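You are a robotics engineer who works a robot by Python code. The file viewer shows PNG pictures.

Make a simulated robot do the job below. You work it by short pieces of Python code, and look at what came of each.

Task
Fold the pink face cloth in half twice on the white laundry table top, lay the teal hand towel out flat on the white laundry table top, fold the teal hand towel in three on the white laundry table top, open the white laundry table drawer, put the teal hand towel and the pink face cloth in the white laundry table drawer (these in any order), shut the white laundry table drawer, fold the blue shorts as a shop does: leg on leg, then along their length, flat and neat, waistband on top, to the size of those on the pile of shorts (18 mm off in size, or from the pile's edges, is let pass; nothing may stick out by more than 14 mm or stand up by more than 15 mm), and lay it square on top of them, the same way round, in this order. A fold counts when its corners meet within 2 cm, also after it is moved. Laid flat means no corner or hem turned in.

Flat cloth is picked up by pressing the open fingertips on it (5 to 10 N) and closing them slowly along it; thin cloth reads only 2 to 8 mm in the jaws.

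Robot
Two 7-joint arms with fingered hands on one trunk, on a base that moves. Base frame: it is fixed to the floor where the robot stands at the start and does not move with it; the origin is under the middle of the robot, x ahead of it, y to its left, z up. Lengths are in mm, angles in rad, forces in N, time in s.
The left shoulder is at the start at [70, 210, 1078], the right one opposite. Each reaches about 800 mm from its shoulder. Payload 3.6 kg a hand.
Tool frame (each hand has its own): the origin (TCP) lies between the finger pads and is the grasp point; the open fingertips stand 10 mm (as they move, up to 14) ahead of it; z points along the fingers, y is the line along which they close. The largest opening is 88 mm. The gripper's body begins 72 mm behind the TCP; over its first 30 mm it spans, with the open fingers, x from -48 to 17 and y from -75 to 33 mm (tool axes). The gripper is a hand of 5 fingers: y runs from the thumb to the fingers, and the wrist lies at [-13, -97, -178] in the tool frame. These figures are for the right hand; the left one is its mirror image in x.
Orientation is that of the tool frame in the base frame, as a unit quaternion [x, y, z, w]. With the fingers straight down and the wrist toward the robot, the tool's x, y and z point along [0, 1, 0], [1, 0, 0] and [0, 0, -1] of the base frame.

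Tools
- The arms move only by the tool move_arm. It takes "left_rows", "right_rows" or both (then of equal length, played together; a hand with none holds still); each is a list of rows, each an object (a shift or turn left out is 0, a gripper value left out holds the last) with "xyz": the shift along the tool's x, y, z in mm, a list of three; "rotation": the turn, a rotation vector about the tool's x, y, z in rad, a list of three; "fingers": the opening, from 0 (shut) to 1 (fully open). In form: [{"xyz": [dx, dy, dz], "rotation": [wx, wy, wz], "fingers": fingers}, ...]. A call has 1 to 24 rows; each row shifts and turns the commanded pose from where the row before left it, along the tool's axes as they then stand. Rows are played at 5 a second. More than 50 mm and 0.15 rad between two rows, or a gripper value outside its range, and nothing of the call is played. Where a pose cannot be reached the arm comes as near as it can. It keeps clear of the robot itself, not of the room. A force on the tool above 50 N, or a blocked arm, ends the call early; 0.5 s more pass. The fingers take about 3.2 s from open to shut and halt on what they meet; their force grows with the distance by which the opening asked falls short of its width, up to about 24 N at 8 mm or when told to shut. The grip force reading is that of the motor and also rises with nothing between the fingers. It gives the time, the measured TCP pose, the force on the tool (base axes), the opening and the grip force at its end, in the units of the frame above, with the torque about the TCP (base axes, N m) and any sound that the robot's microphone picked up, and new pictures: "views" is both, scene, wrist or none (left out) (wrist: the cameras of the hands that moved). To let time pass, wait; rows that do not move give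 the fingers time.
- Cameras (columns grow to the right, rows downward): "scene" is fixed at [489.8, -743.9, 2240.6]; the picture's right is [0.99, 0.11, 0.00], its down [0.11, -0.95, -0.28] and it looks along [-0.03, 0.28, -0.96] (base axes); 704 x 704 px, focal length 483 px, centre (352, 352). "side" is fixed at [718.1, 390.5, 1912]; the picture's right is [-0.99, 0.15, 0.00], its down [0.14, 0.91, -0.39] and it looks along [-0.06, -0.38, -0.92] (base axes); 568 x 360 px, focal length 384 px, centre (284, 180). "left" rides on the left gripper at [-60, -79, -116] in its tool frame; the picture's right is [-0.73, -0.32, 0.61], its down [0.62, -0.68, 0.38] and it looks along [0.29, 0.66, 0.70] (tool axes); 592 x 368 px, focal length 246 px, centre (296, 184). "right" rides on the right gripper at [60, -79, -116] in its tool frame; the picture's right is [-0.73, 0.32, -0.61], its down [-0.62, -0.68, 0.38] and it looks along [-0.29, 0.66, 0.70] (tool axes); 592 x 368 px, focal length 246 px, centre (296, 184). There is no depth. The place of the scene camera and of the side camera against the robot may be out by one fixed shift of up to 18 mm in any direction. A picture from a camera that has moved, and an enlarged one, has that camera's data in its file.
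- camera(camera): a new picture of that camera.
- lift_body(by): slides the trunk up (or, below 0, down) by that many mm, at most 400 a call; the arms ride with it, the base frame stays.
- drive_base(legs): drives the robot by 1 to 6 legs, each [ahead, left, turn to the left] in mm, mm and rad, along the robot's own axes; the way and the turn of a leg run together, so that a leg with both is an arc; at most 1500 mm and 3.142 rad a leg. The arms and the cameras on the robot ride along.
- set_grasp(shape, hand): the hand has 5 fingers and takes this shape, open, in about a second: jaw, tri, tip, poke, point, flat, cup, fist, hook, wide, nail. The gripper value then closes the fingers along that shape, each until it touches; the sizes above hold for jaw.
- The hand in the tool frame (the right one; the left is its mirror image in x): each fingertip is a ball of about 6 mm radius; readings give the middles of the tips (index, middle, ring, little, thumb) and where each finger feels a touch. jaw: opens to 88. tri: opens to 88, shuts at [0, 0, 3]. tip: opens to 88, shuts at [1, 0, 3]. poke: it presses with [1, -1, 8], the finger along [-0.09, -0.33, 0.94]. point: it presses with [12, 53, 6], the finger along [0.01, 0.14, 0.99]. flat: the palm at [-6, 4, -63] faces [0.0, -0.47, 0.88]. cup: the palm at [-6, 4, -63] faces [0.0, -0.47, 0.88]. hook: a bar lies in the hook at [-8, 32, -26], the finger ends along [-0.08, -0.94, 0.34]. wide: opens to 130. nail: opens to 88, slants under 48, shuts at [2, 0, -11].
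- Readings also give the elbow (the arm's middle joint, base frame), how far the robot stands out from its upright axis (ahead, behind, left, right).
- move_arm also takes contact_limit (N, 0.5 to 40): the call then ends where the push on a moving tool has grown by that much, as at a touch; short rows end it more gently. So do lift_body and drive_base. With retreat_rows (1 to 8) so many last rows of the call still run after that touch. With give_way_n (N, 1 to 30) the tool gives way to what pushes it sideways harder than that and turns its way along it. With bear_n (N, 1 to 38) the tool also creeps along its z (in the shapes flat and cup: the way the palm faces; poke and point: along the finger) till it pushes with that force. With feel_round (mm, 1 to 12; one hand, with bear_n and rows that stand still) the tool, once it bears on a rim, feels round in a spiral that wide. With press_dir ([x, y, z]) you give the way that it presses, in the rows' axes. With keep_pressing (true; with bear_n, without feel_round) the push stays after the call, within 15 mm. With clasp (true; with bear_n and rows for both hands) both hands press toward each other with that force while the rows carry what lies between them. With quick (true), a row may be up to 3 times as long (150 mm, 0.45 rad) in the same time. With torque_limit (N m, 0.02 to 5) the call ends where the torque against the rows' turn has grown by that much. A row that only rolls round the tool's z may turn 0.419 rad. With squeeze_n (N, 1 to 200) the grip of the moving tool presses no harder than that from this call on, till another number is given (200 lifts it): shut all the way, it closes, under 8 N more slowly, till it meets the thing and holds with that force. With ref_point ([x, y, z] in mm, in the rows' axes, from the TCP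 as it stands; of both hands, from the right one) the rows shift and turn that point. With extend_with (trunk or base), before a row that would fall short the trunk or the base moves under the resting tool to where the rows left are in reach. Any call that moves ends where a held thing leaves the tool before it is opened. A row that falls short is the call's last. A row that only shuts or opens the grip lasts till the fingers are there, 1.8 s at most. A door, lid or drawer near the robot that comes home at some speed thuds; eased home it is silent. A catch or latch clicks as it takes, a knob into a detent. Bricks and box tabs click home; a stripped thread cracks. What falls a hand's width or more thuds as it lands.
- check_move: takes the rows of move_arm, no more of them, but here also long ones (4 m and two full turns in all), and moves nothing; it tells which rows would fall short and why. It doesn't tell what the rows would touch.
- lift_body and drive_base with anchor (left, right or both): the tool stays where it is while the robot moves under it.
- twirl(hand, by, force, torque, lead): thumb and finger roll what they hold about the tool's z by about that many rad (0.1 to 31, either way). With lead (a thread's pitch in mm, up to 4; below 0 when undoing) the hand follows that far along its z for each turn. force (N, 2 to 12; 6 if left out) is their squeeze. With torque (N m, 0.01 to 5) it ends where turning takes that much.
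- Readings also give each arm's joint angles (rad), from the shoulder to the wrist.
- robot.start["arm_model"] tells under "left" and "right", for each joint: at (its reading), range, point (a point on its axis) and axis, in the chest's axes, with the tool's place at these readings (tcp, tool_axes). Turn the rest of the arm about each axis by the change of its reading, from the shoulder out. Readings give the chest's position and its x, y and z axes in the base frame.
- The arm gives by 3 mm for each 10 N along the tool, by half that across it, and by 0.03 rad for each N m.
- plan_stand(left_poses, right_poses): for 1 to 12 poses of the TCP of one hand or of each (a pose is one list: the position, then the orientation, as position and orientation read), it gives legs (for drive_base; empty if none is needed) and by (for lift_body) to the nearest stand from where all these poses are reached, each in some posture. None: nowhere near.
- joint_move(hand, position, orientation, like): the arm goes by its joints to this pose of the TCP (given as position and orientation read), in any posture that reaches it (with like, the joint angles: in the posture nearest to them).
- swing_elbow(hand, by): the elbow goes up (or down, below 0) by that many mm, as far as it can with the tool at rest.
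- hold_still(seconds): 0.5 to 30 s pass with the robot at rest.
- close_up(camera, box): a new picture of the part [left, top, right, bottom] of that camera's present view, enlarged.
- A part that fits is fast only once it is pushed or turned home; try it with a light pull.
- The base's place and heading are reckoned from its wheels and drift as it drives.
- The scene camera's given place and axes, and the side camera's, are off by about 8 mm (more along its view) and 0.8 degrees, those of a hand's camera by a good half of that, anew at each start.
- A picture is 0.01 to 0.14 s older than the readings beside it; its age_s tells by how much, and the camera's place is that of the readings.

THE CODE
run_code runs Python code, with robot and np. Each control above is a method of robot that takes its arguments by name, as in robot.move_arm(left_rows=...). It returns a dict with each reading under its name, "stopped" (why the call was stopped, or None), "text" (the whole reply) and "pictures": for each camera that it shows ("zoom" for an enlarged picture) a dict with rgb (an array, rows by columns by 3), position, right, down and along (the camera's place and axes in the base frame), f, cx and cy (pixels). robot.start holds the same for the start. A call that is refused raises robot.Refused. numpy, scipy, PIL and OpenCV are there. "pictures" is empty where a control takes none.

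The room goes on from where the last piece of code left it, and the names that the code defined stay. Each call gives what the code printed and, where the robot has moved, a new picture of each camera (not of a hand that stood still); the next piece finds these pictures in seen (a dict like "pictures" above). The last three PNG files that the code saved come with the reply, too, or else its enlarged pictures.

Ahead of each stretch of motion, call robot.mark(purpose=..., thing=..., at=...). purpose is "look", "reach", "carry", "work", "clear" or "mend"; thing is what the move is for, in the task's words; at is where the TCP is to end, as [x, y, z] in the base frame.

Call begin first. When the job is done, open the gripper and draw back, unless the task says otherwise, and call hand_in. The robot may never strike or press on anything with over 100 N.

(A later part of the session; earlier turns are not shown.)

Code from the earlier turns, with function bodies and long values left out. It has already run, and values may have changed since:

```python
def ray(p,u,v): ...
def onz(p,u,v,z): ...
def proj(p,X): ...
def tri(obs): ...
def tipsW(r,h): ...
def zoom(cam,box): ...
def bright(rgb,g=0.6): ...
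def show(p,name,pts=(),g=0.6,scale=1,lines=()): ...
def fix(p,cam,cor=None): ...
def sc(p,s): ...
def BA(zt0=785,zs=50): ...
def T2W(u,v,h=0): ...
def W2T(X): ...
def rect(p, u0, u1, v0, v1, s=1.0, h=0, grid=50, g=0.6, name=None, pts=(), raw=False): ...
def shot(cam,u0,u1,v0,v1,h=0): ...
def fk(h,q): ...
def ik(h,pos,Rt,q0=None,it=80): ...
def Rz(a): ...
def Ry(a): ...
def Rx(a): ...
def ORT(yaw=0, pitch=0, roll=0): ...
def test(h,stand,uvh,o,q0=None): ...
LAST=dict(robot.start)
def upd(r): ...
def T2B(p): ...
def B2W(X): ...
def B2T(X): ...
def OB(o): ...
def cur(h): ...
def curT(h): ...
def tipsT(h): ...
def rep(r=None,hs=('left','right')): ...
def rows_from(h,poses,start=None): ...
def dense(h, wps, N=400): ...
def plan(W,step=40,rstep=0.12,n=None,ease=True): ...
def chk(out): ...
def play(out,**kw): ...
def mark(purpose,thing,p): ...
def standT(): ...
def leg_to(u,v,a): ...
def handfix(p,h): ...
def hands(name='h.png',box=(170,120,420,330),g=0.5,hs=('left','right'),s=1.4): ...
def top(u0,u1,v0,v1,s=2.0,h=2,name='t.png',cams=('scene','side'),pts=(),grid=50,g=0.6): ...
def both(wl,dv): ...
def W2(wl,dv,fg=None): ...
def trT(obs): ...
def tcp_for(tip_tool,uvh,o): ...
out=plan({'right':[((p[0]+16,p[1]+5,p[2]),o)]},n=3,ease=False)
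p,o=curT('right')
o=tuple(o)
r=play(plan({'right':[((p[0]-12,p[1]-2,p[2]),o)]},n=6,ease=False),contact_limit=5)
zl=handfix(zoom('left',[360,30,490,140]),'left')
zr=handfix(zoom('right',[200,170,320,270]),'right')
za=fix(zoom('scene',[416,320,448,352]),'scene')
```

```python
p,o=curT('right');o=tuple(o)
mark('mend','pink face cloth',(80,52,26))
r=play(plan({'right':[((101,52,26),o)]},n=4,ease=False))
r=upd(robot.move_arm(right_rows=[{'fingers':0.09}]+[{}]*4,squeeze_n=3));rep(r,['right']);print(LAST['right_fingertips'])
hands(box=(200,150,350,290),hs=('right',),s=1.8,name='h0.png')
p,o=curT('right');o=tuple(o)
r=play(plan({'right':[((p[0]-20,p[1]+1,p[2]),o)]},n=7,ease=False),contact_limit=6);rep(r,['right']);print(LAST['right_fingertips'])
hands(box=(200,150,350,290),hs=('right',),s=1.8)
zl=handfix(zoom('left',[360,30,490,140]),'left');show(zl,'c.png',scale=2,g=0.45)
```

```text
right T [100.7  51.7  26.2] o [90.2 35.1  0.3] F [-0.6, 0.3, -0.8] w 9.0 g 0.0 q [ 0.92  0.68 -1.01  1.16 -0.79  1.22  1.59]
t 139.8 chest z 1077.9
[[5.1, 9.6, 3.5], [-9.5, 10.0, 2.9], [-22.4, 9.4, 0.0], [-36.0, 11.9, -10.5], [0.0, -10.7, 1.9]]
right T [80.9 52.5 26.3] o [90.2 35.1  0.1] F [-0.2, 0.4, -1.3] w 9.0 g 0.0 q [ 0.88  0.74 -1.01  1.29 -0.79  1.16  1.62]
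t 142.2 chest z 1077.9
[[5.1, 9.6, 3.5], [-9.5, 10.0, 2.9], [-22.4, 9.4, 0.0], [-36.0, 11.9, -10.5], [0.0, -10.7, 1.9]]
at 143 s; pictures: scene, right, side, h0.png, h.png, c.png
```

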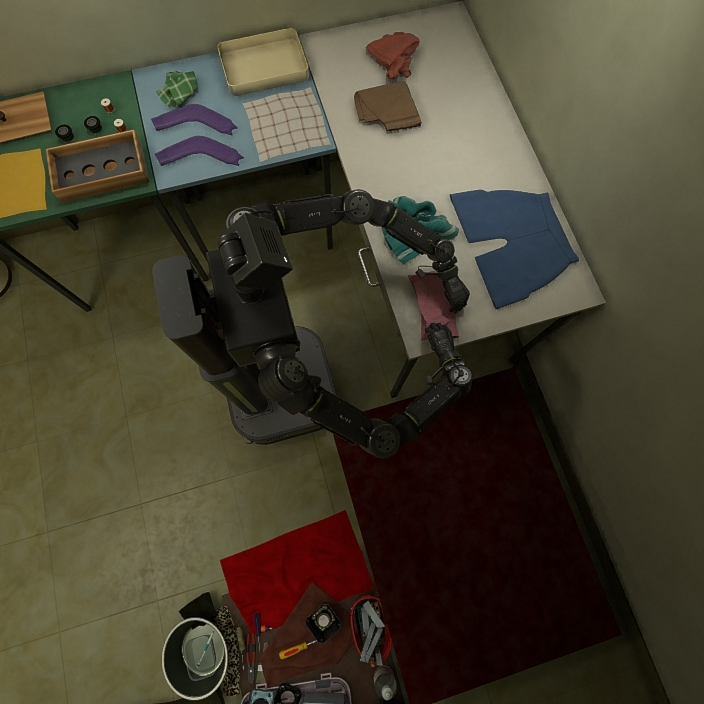

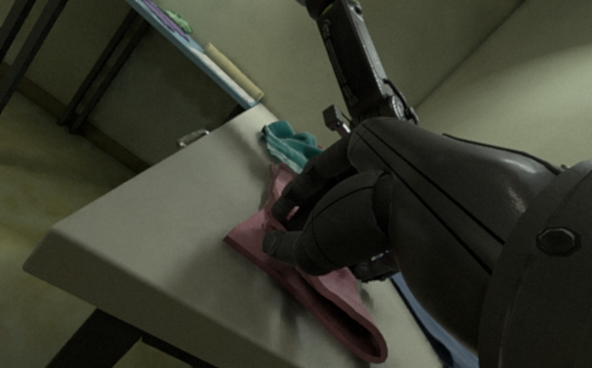

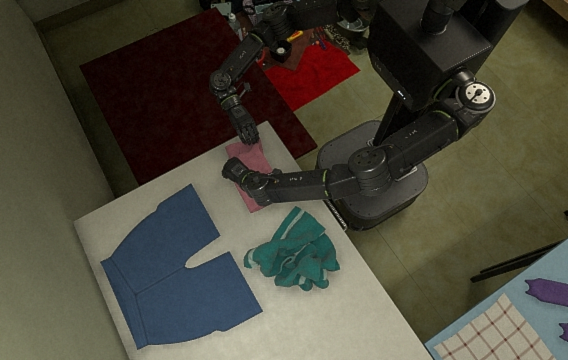

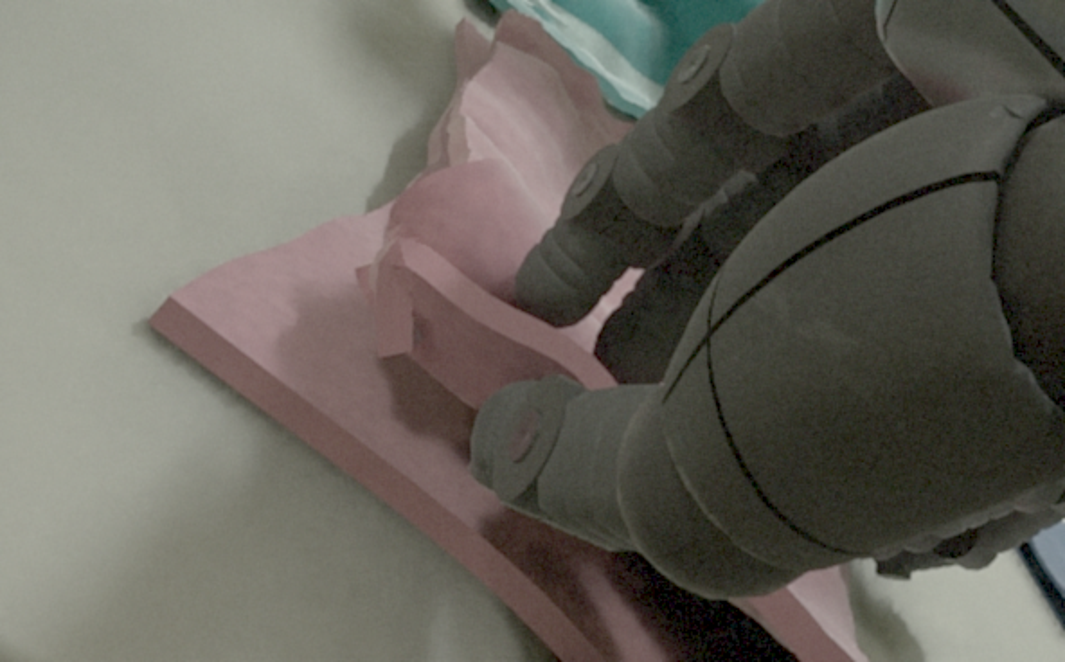

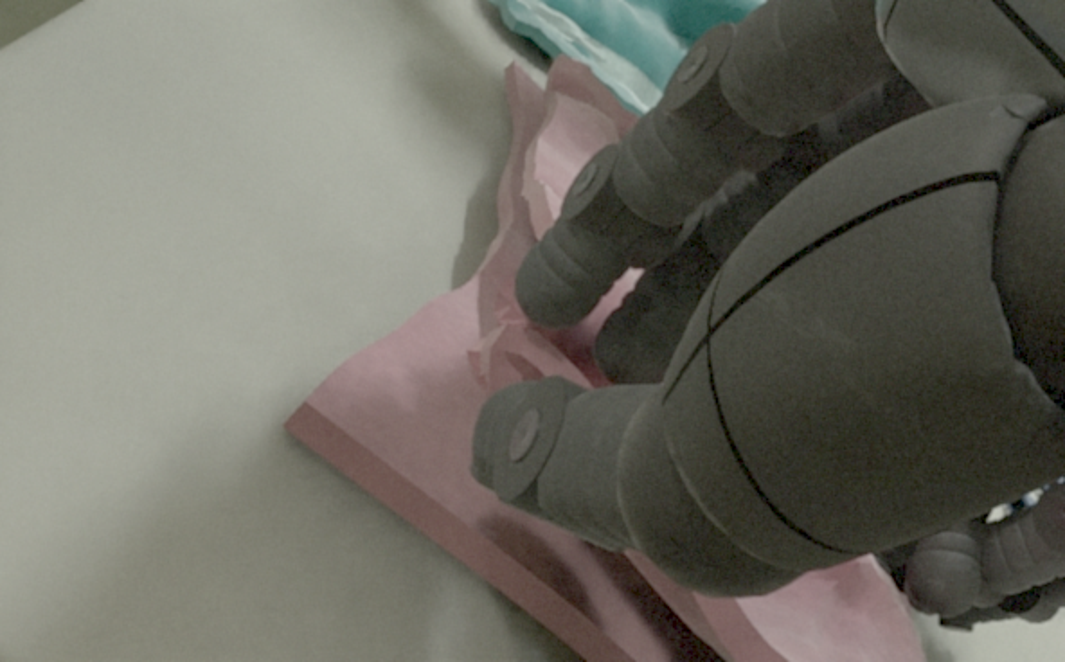

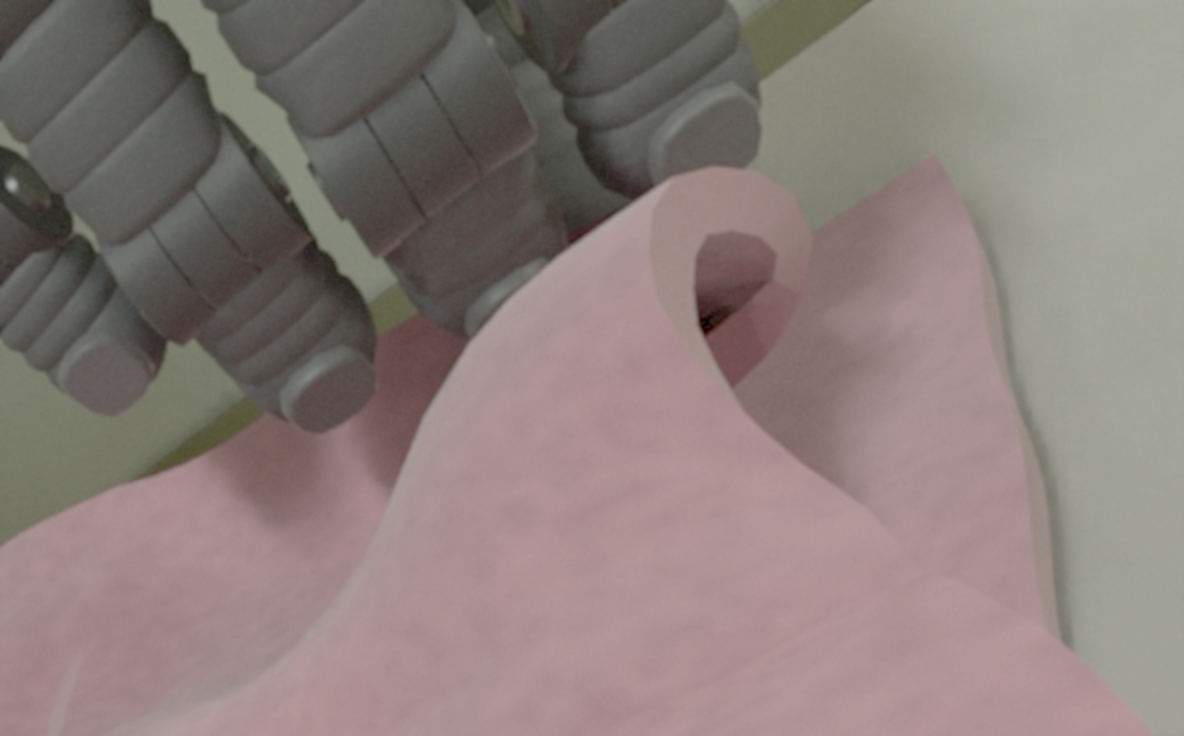

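```python
r=upd(robot.move_arm(right_rows=[{'fingers':0}]+[{}]*3,squeeze_n=4));rep(r,['right']);print(LAST['right_fingertips'])
hands(box=(225,170,335,270),hs=('right',),s=1.8,name='h0.png')
p,o=curT('right');o=tuple(o)
r=play(plan({'right':[((p[0]-26,p[1]-8,p[2]),o)]},n=9,ease=False),contact_limit=6);rep(r,['right']);print(LAST['right_fingertips'])
hands(box=(225,170,335,270),hs=('right',),s=1.8)
zl=handfix(zoom('left',[370,10,500,120]),'left');show(zl,'c.png',scale=2,g=0.45)
```

```text
right T [80.8 52.5 26.3] o [90.2 35.1  0.3] F [-0.2, 0.7, -1.2] w 0.0 g 4.2 q [ 0.88  0.74 -1.01  1.29 -0.79  1.16  1.62]
t 146.6 chest z 1077.9
[[4.6, 3.0, 3.6], [-9.6, 1.7, 3.8], [-23.1, -1.7, 1.7], [-35.7, -0.3, -11.2], [0.3, -4.2, 4.4]]
right T [54.4 44.5 26.2] o [90.2 35.1  0.1] F [-0.2, 0.9, -1.2] w 0.0 g 4.1 q [ 0.82  0.83 -1.    1.42 -0.78  1.12  1.63]
t 149.3 chest z 1077.9
[[4.6, 3.0, 3.6], [-9.8, -1.0, 4.1], [-23.1, -1.7, 1.7], [-35.7, -0.3, -11.2], [-0.2, -4.6, 2.7]]
at 150 s; pictures: scene, right, side, h0.png, h.png, c.png
```

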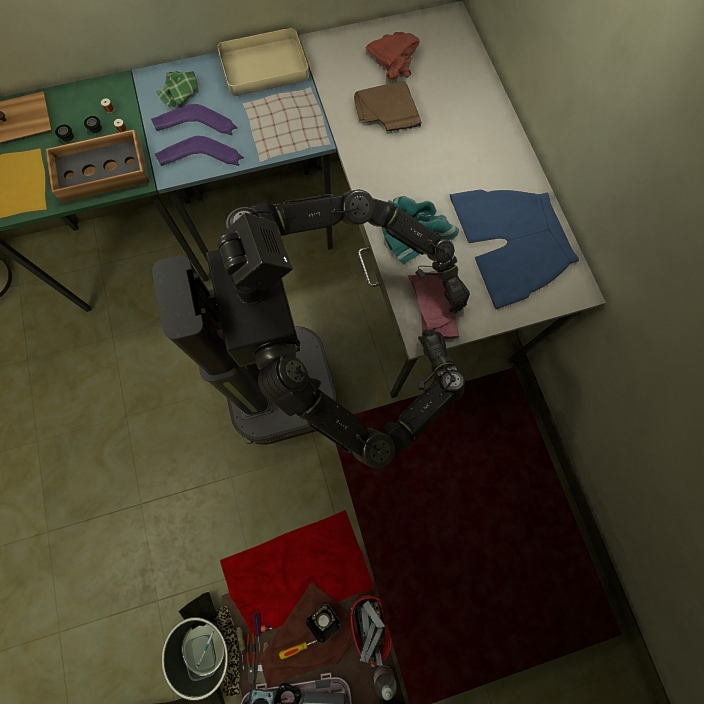

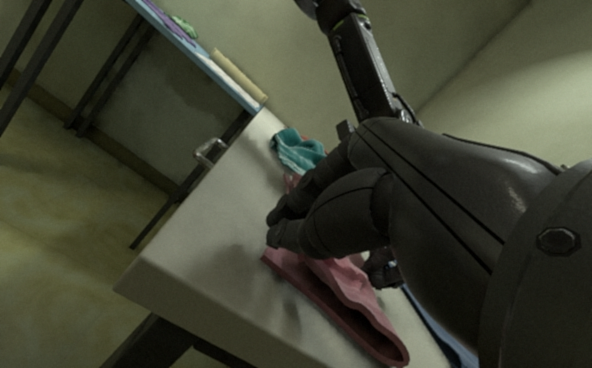

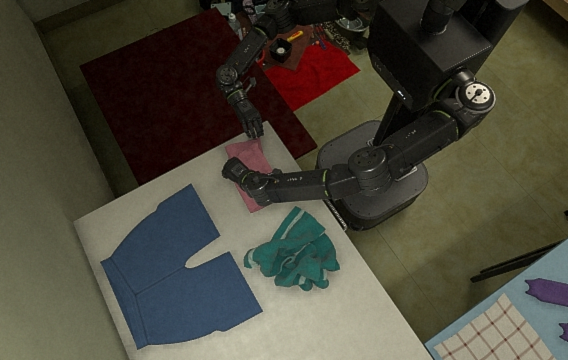

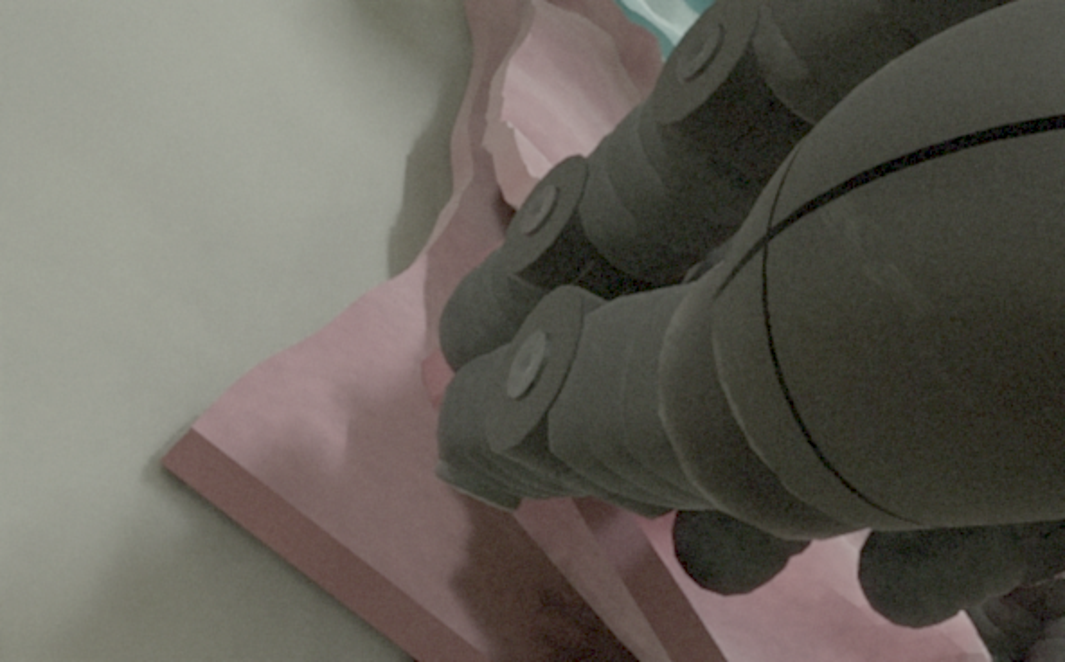

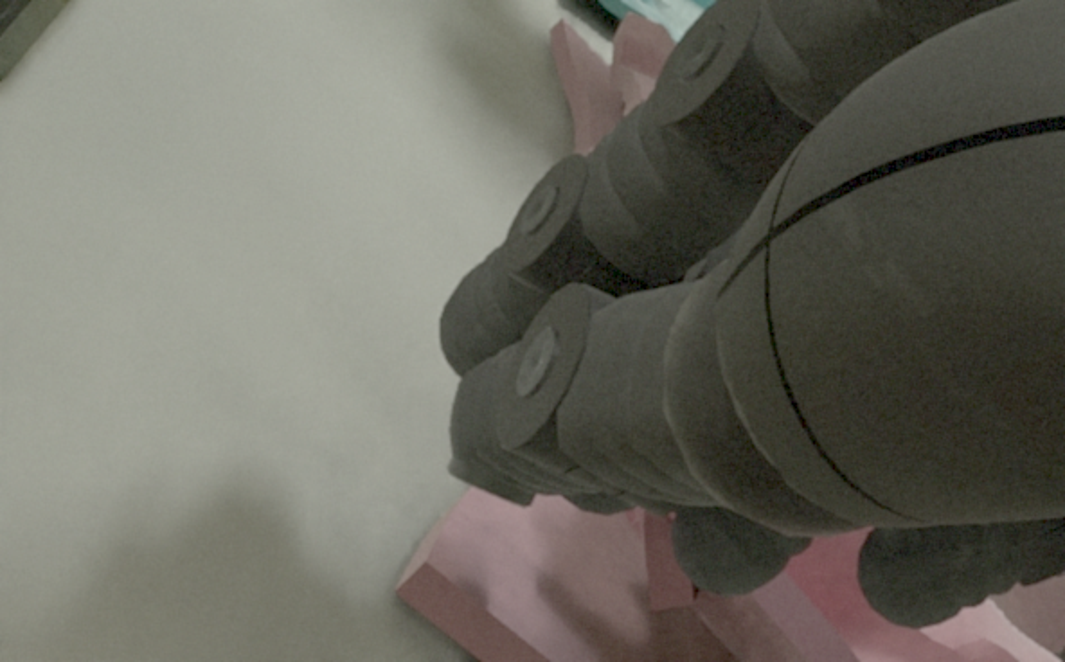

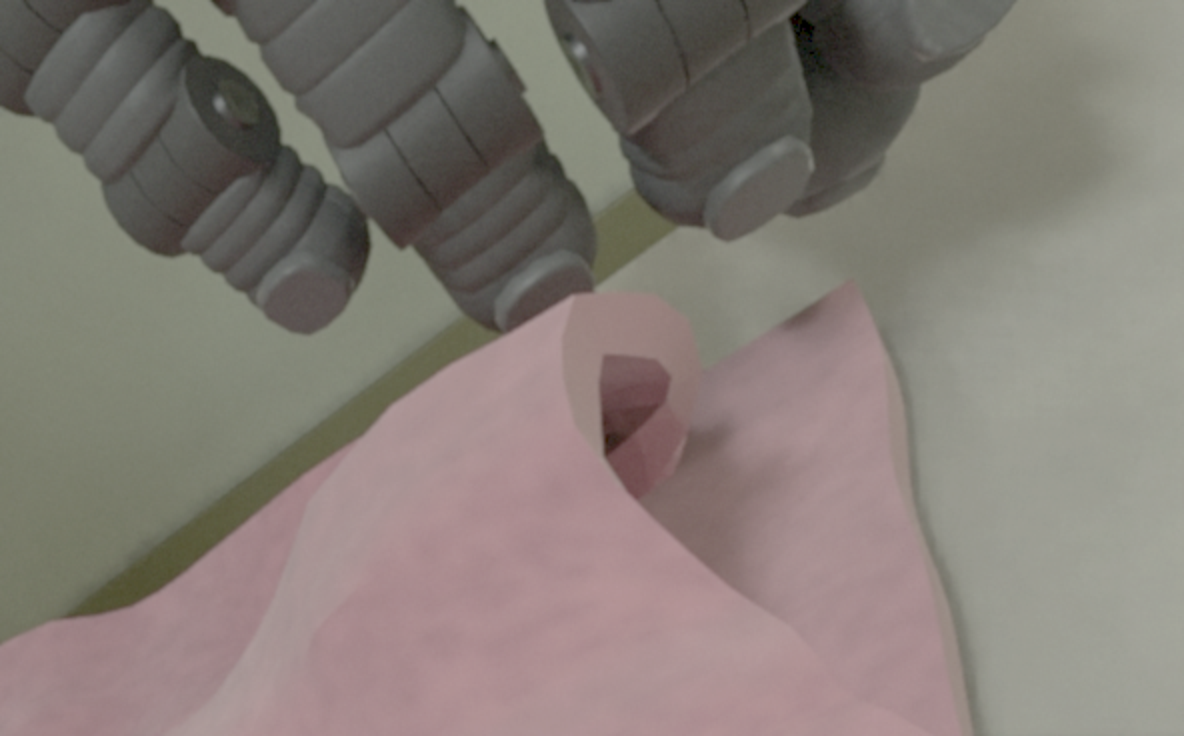

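```python
o=(90,35,0)
pr=tcp_for([0,-21.5,2.5],(94,16,17),o);print(pr)
out=plan({'left':[((182,110,32),(-78,20)),((125,124,40),(-80,20)),((104,130,21),(-82,20))],
 'right':[((56,25,32),o,0.35),((75,22,33),o,0.35),(pr,o,0.35)]},step=18,rstep=0.11);c_=chk(out)
mark('mend','pink face cloth',pr)
r=play(out);rep(r)
r=upd(robot.move_arm(left_rows=[{}]*8,bear_n=20,keep_pressing=True));rep(r);print(tipsT('left').round(1));print(tipsT('right').round(1))
zr=handfix(zoom('right',[200,160,340,280]),'right');show(zr,'a.png',scale=2,g=0.45)
zl=handfix(zoom('left',[240,90,360,190]),'left');show(zl,'c.png',scale=2,g=0.45)
za=fix(zoom('scene',[416,314,448,346]),'scene');show(za,'b.png',scale=1.3)
```

```text
[94.    32.178 31.38 ]
9 rows: every row is in reach
left fingertips at the last pose, as now bent (base frame): [[707.0, -153.0, 791.0], [719.0, -144.0, 792.0], [733.0, -140.0, 793.0], [743.0, -132.0, 803.0], [719.0, -160.0, 799.0]]
right fingertips at the last pose, as now bent (base frame): [[736.0, -245.0, 810.0], [750.0, -239.0, 810.0], [763.0, -235.0, 812.0], [777.0, -235.0, 823.0], [745.0, -248.0, 805.0]]
left T [102.9 129.1  14.6] o [-81.9  19.6   0.1] F [0.7, 0.1, 2.6] w 0.0 g 13.6 q [ 1.63  0.36 -2.16  1.39 -0.04  0.38  1.53]
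right T [94.8 31.6 30.7] o [90.2 35.1  0.3] F [-0.7, 0.2, -1.0] w 29.1 g 0.1 q [ 0.92  0.73 -1.    1.19 -0.78  1.24  1.59]
t 154.6 chest z 1077.8
left T [103.6 128.   12.5] o [-82.   19.7   0.3] F [0.2, 3.2, 20.3] w 0.0 g 13.4 q [ 1.61  0.36 -2.15  1.38 -0.04  0.38  1.53]
right T [94.  32.3 31.1] o [90.2 35.1  0.3] F [-0.5, 0.5, -0.8] w 29.1 g 0.0 q [ 0.92  0.73 -1.    1.19 -0.78  1.24  1.58]
t 156.4 chest z 1077.9
[[ 97.3 129.8   9.8]
 [111.5 136.3  11.5]
 [125.9 134.2  11.8]
 [137.5 136.7  21.9]
 [106.7 119.8  17.8]]
[[ 88.5  52.7  40.8]
 [103.3  51.3  40.1]
 [118.3  51.1  44.1]
 [129.2  45.9  52.6]
 [ 93.8  16.5  15.5]]
at 158 s; pictures: scene, right, left, side, a.png, c.png, b.png
```

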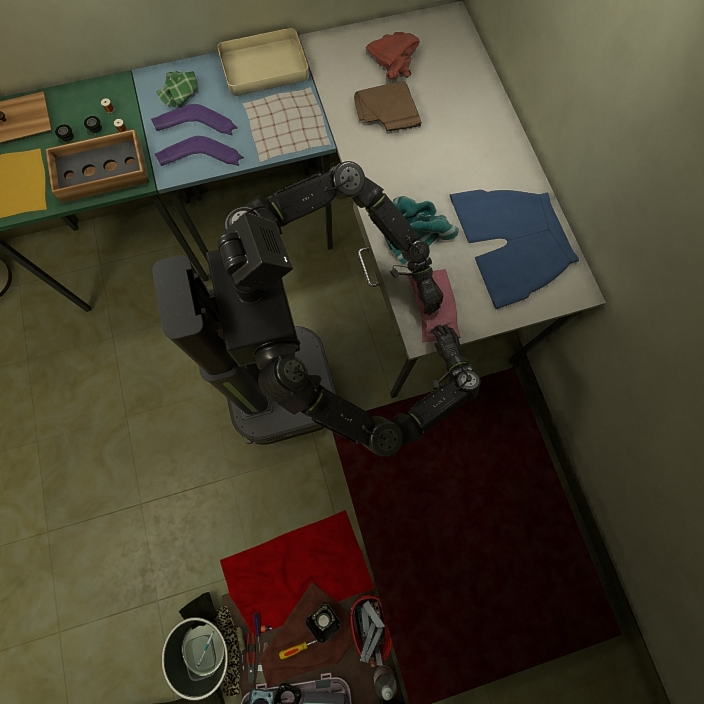

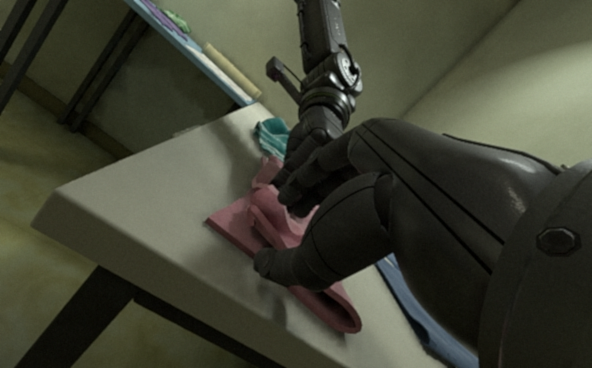

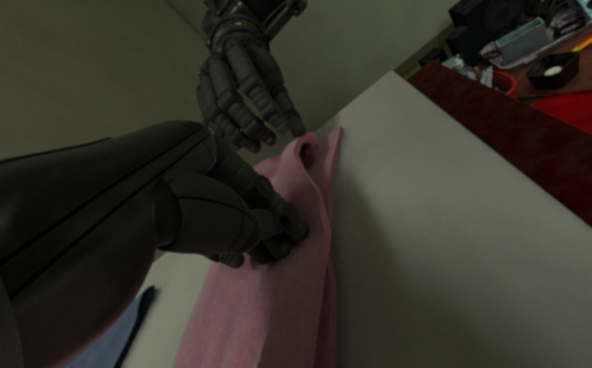

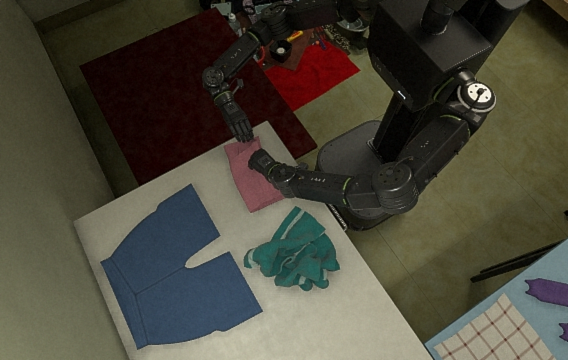

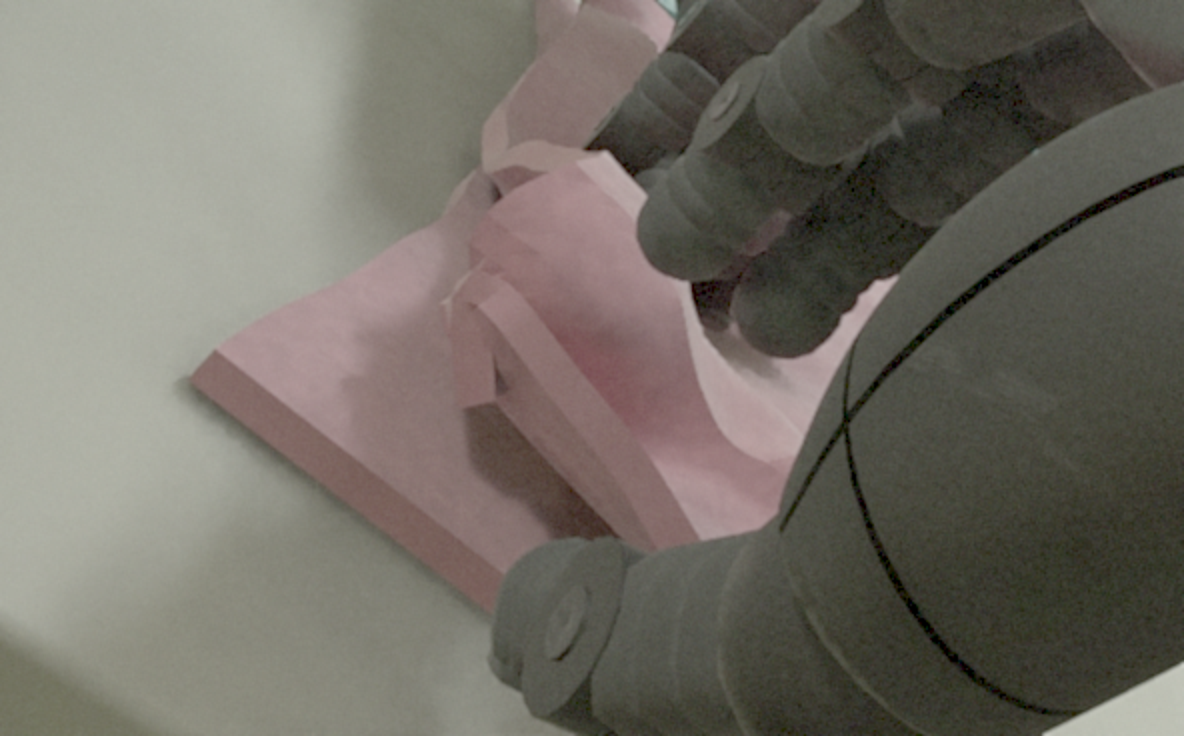

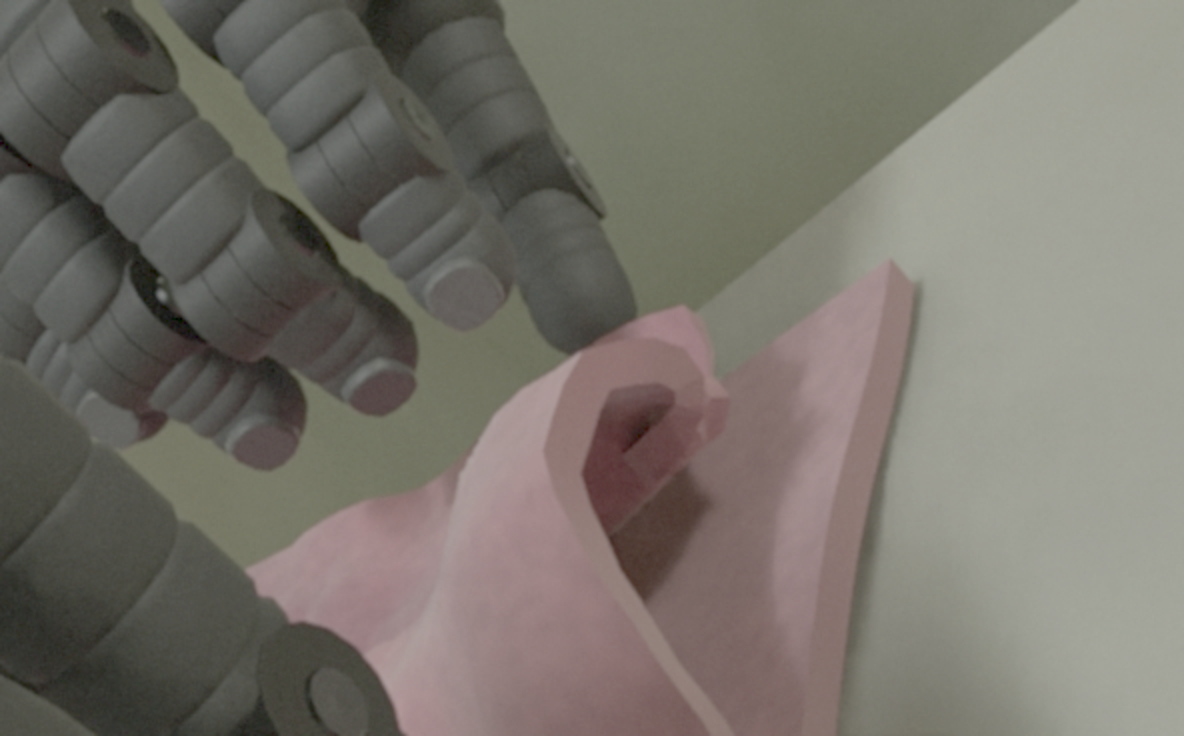

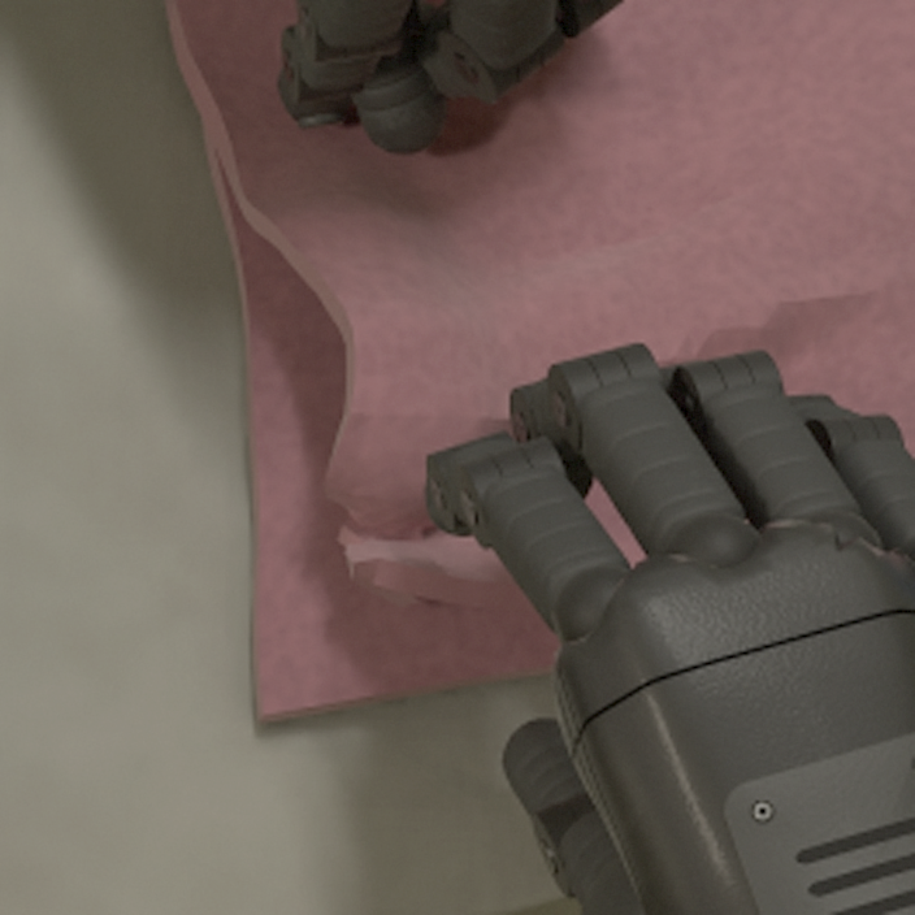

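```python
A_,R_,C_=sc(za,1.3),sc(zr,2),sc(zl,2)
print('apex',trT([(A_,350,560),(R_,490,280),(C_,688,308)]))
print('tip',trT([(A_,410,600),(R_,480,403)]))
print('bottom',trT([(A_,258,718),(R_,217,352),(C_,891,260)]))
print('front spike',trT([(A_,342,535),(R_,445,305),(C_,728,398)]))
print('loop top',trT([(A_,345,420),(R_,600,153),(C_,582,350)]))
```

```text
apex (array([75.2, 53.8, 21.3]), [1.5, 1.2, 0.3])
tip (array([83.1, 47.8, 12. ]), [0.2, 0.2])
bottom (array([58.1, 38.6,  4.7]), [1.6, 0.1, 1.7])
front spike (array([76.3, 60.1, 13.4]), [0.4, 0.4, 0.8])
loop top (array([79. , 72.8, 33.1]), [2.1, 1.8, 1.1])
at 158 s; pictures: none, as the robot has not moved
```

```python
o=(90,35,0)
p2=tcp_for([0,-21.5,2.5],(94,44,14.5),o);p3=tcp_for([0,-8,2.5],(94,50,16),o)
mark('mend','pink face cloth',p3)
out=plan({'right':[(p2,o,0.35),(p3,o)]},n=10,ease=False)
for i,row in enumerate(out['right_rows']): row['fingers']=[0.35,0.35,0.33,0.3,0.26,0.22,0.16,0.1,0.05,0][i]
out['right_rows']+=[{}]*3
r=play(out,squeeze_n=14);rep(r,['right']);print(LAST['right_fingertips'])
hands(box=(200,150,350,290),hs=('right',),s=1.8,name='h0.png')
p,o=curT('right');o=tuple(o)
r=play(plan({'right':[((p[0],p[1]-8,p[2]+3),o),((p[0]+2,p[1]-55,p[2]+3),o)]},n=12,ease=False),contact_limit=13);rep(r);print(tipsT('right').round(1))
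hands(box=(200,150,350,290),hs=('right',),s=1.8)
zl=handfix(zoom('left',[240,90,360,190]),'left');show(zl,'c.png',scale=2,g=0.45)
```

```text
right T [94.3 55.1 23.4] o [89.9 35.  -0.3] F [0.2, 0.6, -0.4] w 6.6 g 14.1 q [ 0.9   0.7  -1.01  1.22 -0.8   1.17  1.6 ]
t 161.1 chest z 1077.9
[[5.6, 9.8, 4.4], [-8.5, 9.2, 2.8], [-23.8, 3.9, 0.6], [-35.5, 6.9, -9.9], [0.6, -2.2, 0.0]]
STOPPED: stopped in row 12 (right hand): the held thing left the tool; the commanded pose is now the measured one
left T [103.4 127.   12.6] o [-82.1  19.7   0.3] F [0.7, 1.9, 19.8] w 0.0 g 14.1 q [ 1.61  0.35 -2.15  1.37 -0.04  0.38  1.53]
right T [96.1 -0.7 26.4] o [90.1 34.9 -0.4] F [-0.5, 0.3, -1.6] w 0.0 g 0.6 q [ 0.91  0.75 -0.99  1.12 -0.76  1.31  1.53]
t 164.7 chest z 1077.9
[[ 90.3   7.9  27.9]
 [104.9   4.3  25.9]
 [119.8   0.5  26.4]
 [132.2  -4.3  36.6]
 [ 95.7  -1.3  25.1]]
at 165 s; pictures: scene, right, side, h0.png, h.png, c.png
```

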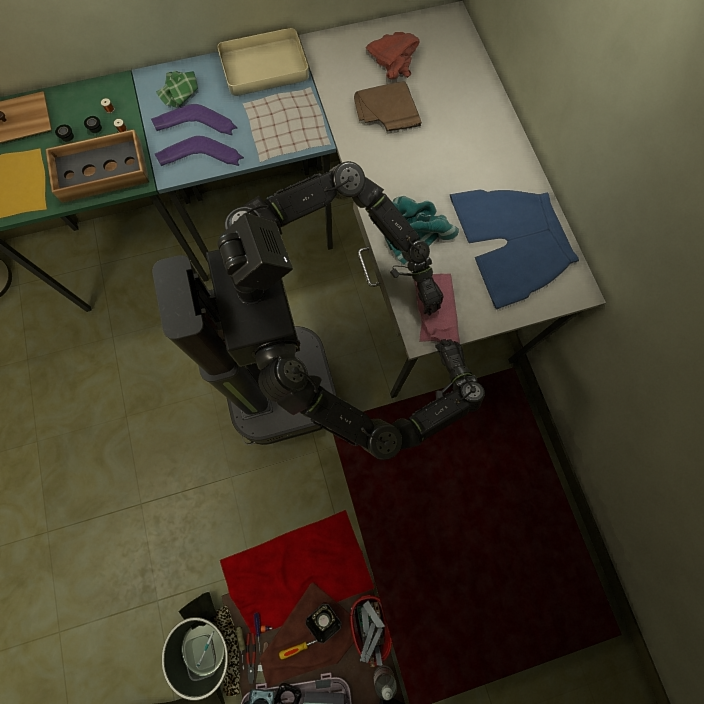

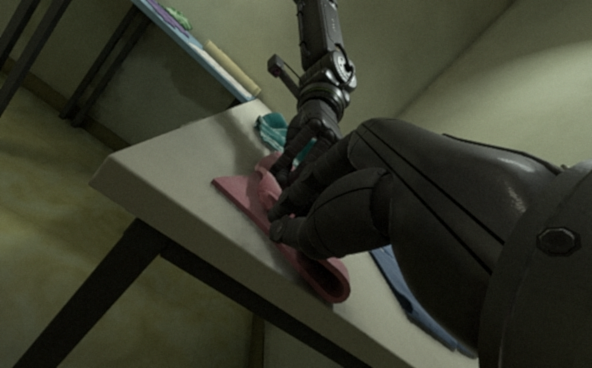

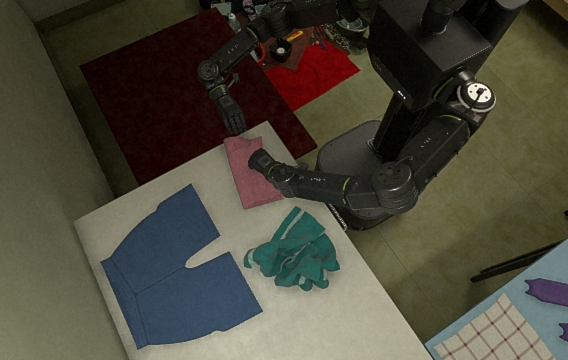

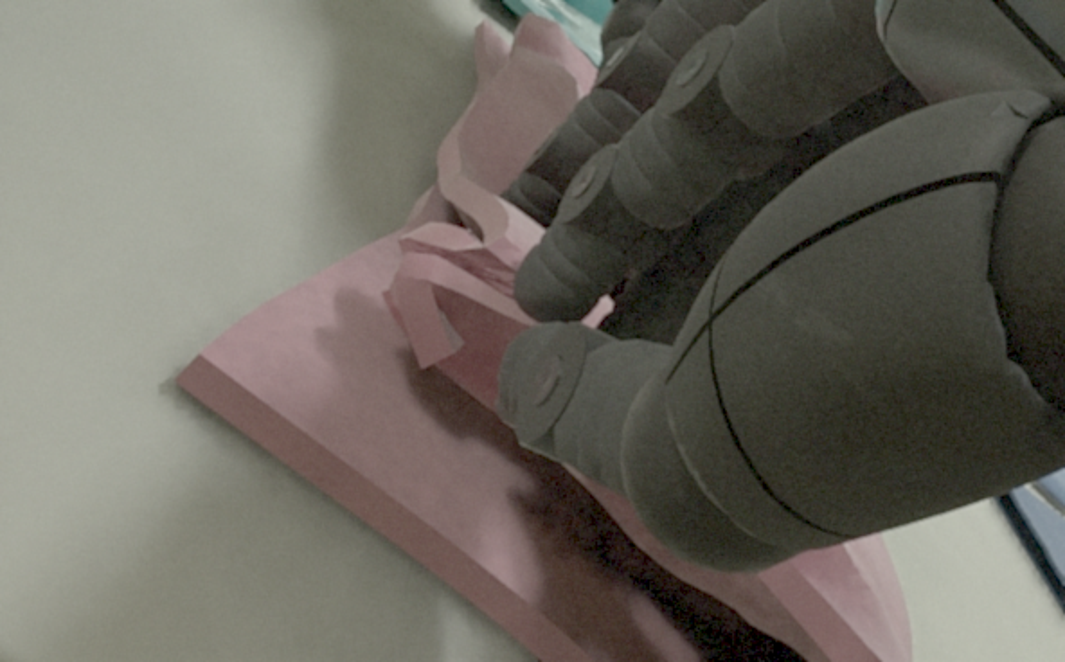

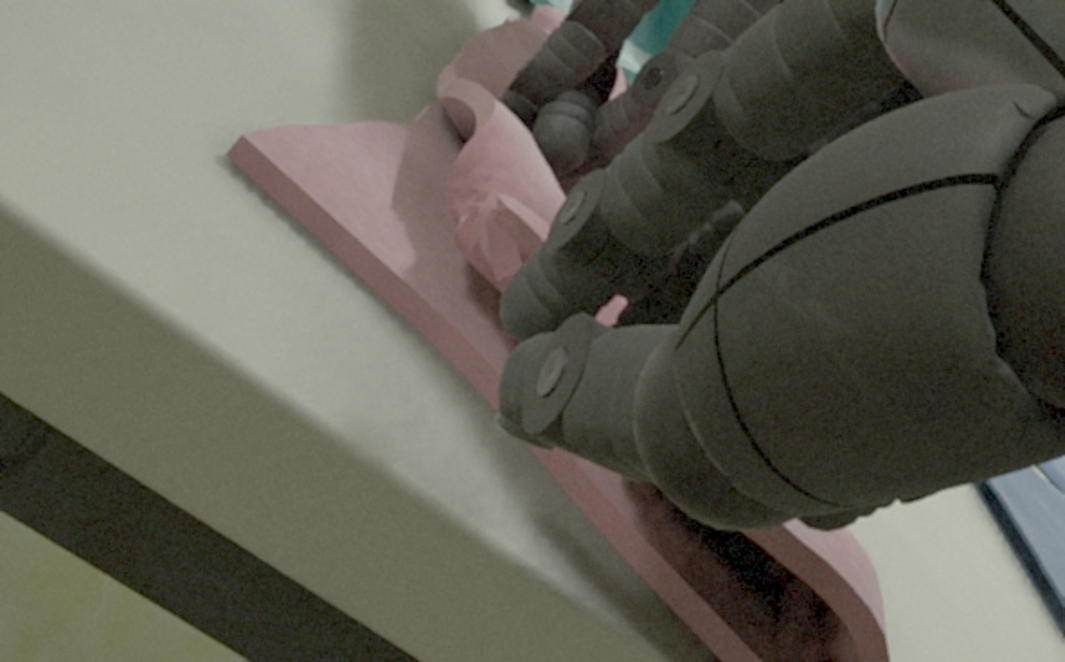

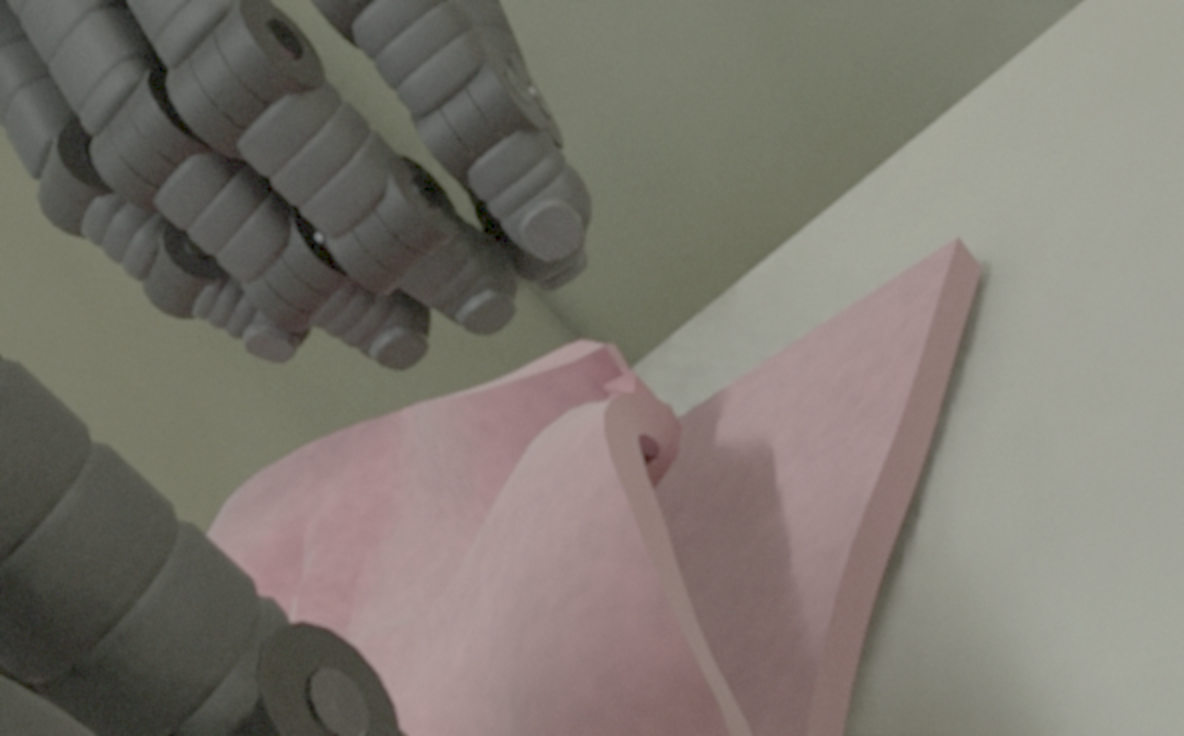

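```python
top(0,260,0,330,name='t.png',s=2.4)
za=fix(zoom('scene',[416,318,460,350]),'scene');show(za,'b.png',scale=1.3)
zr=handfix(zoom('right',[200,150,340,270]),'right');show(zr,'a.png',scale=2,g=0.45)
```

```text
at 169 s; pictures: t.png, b.png, a.png
```

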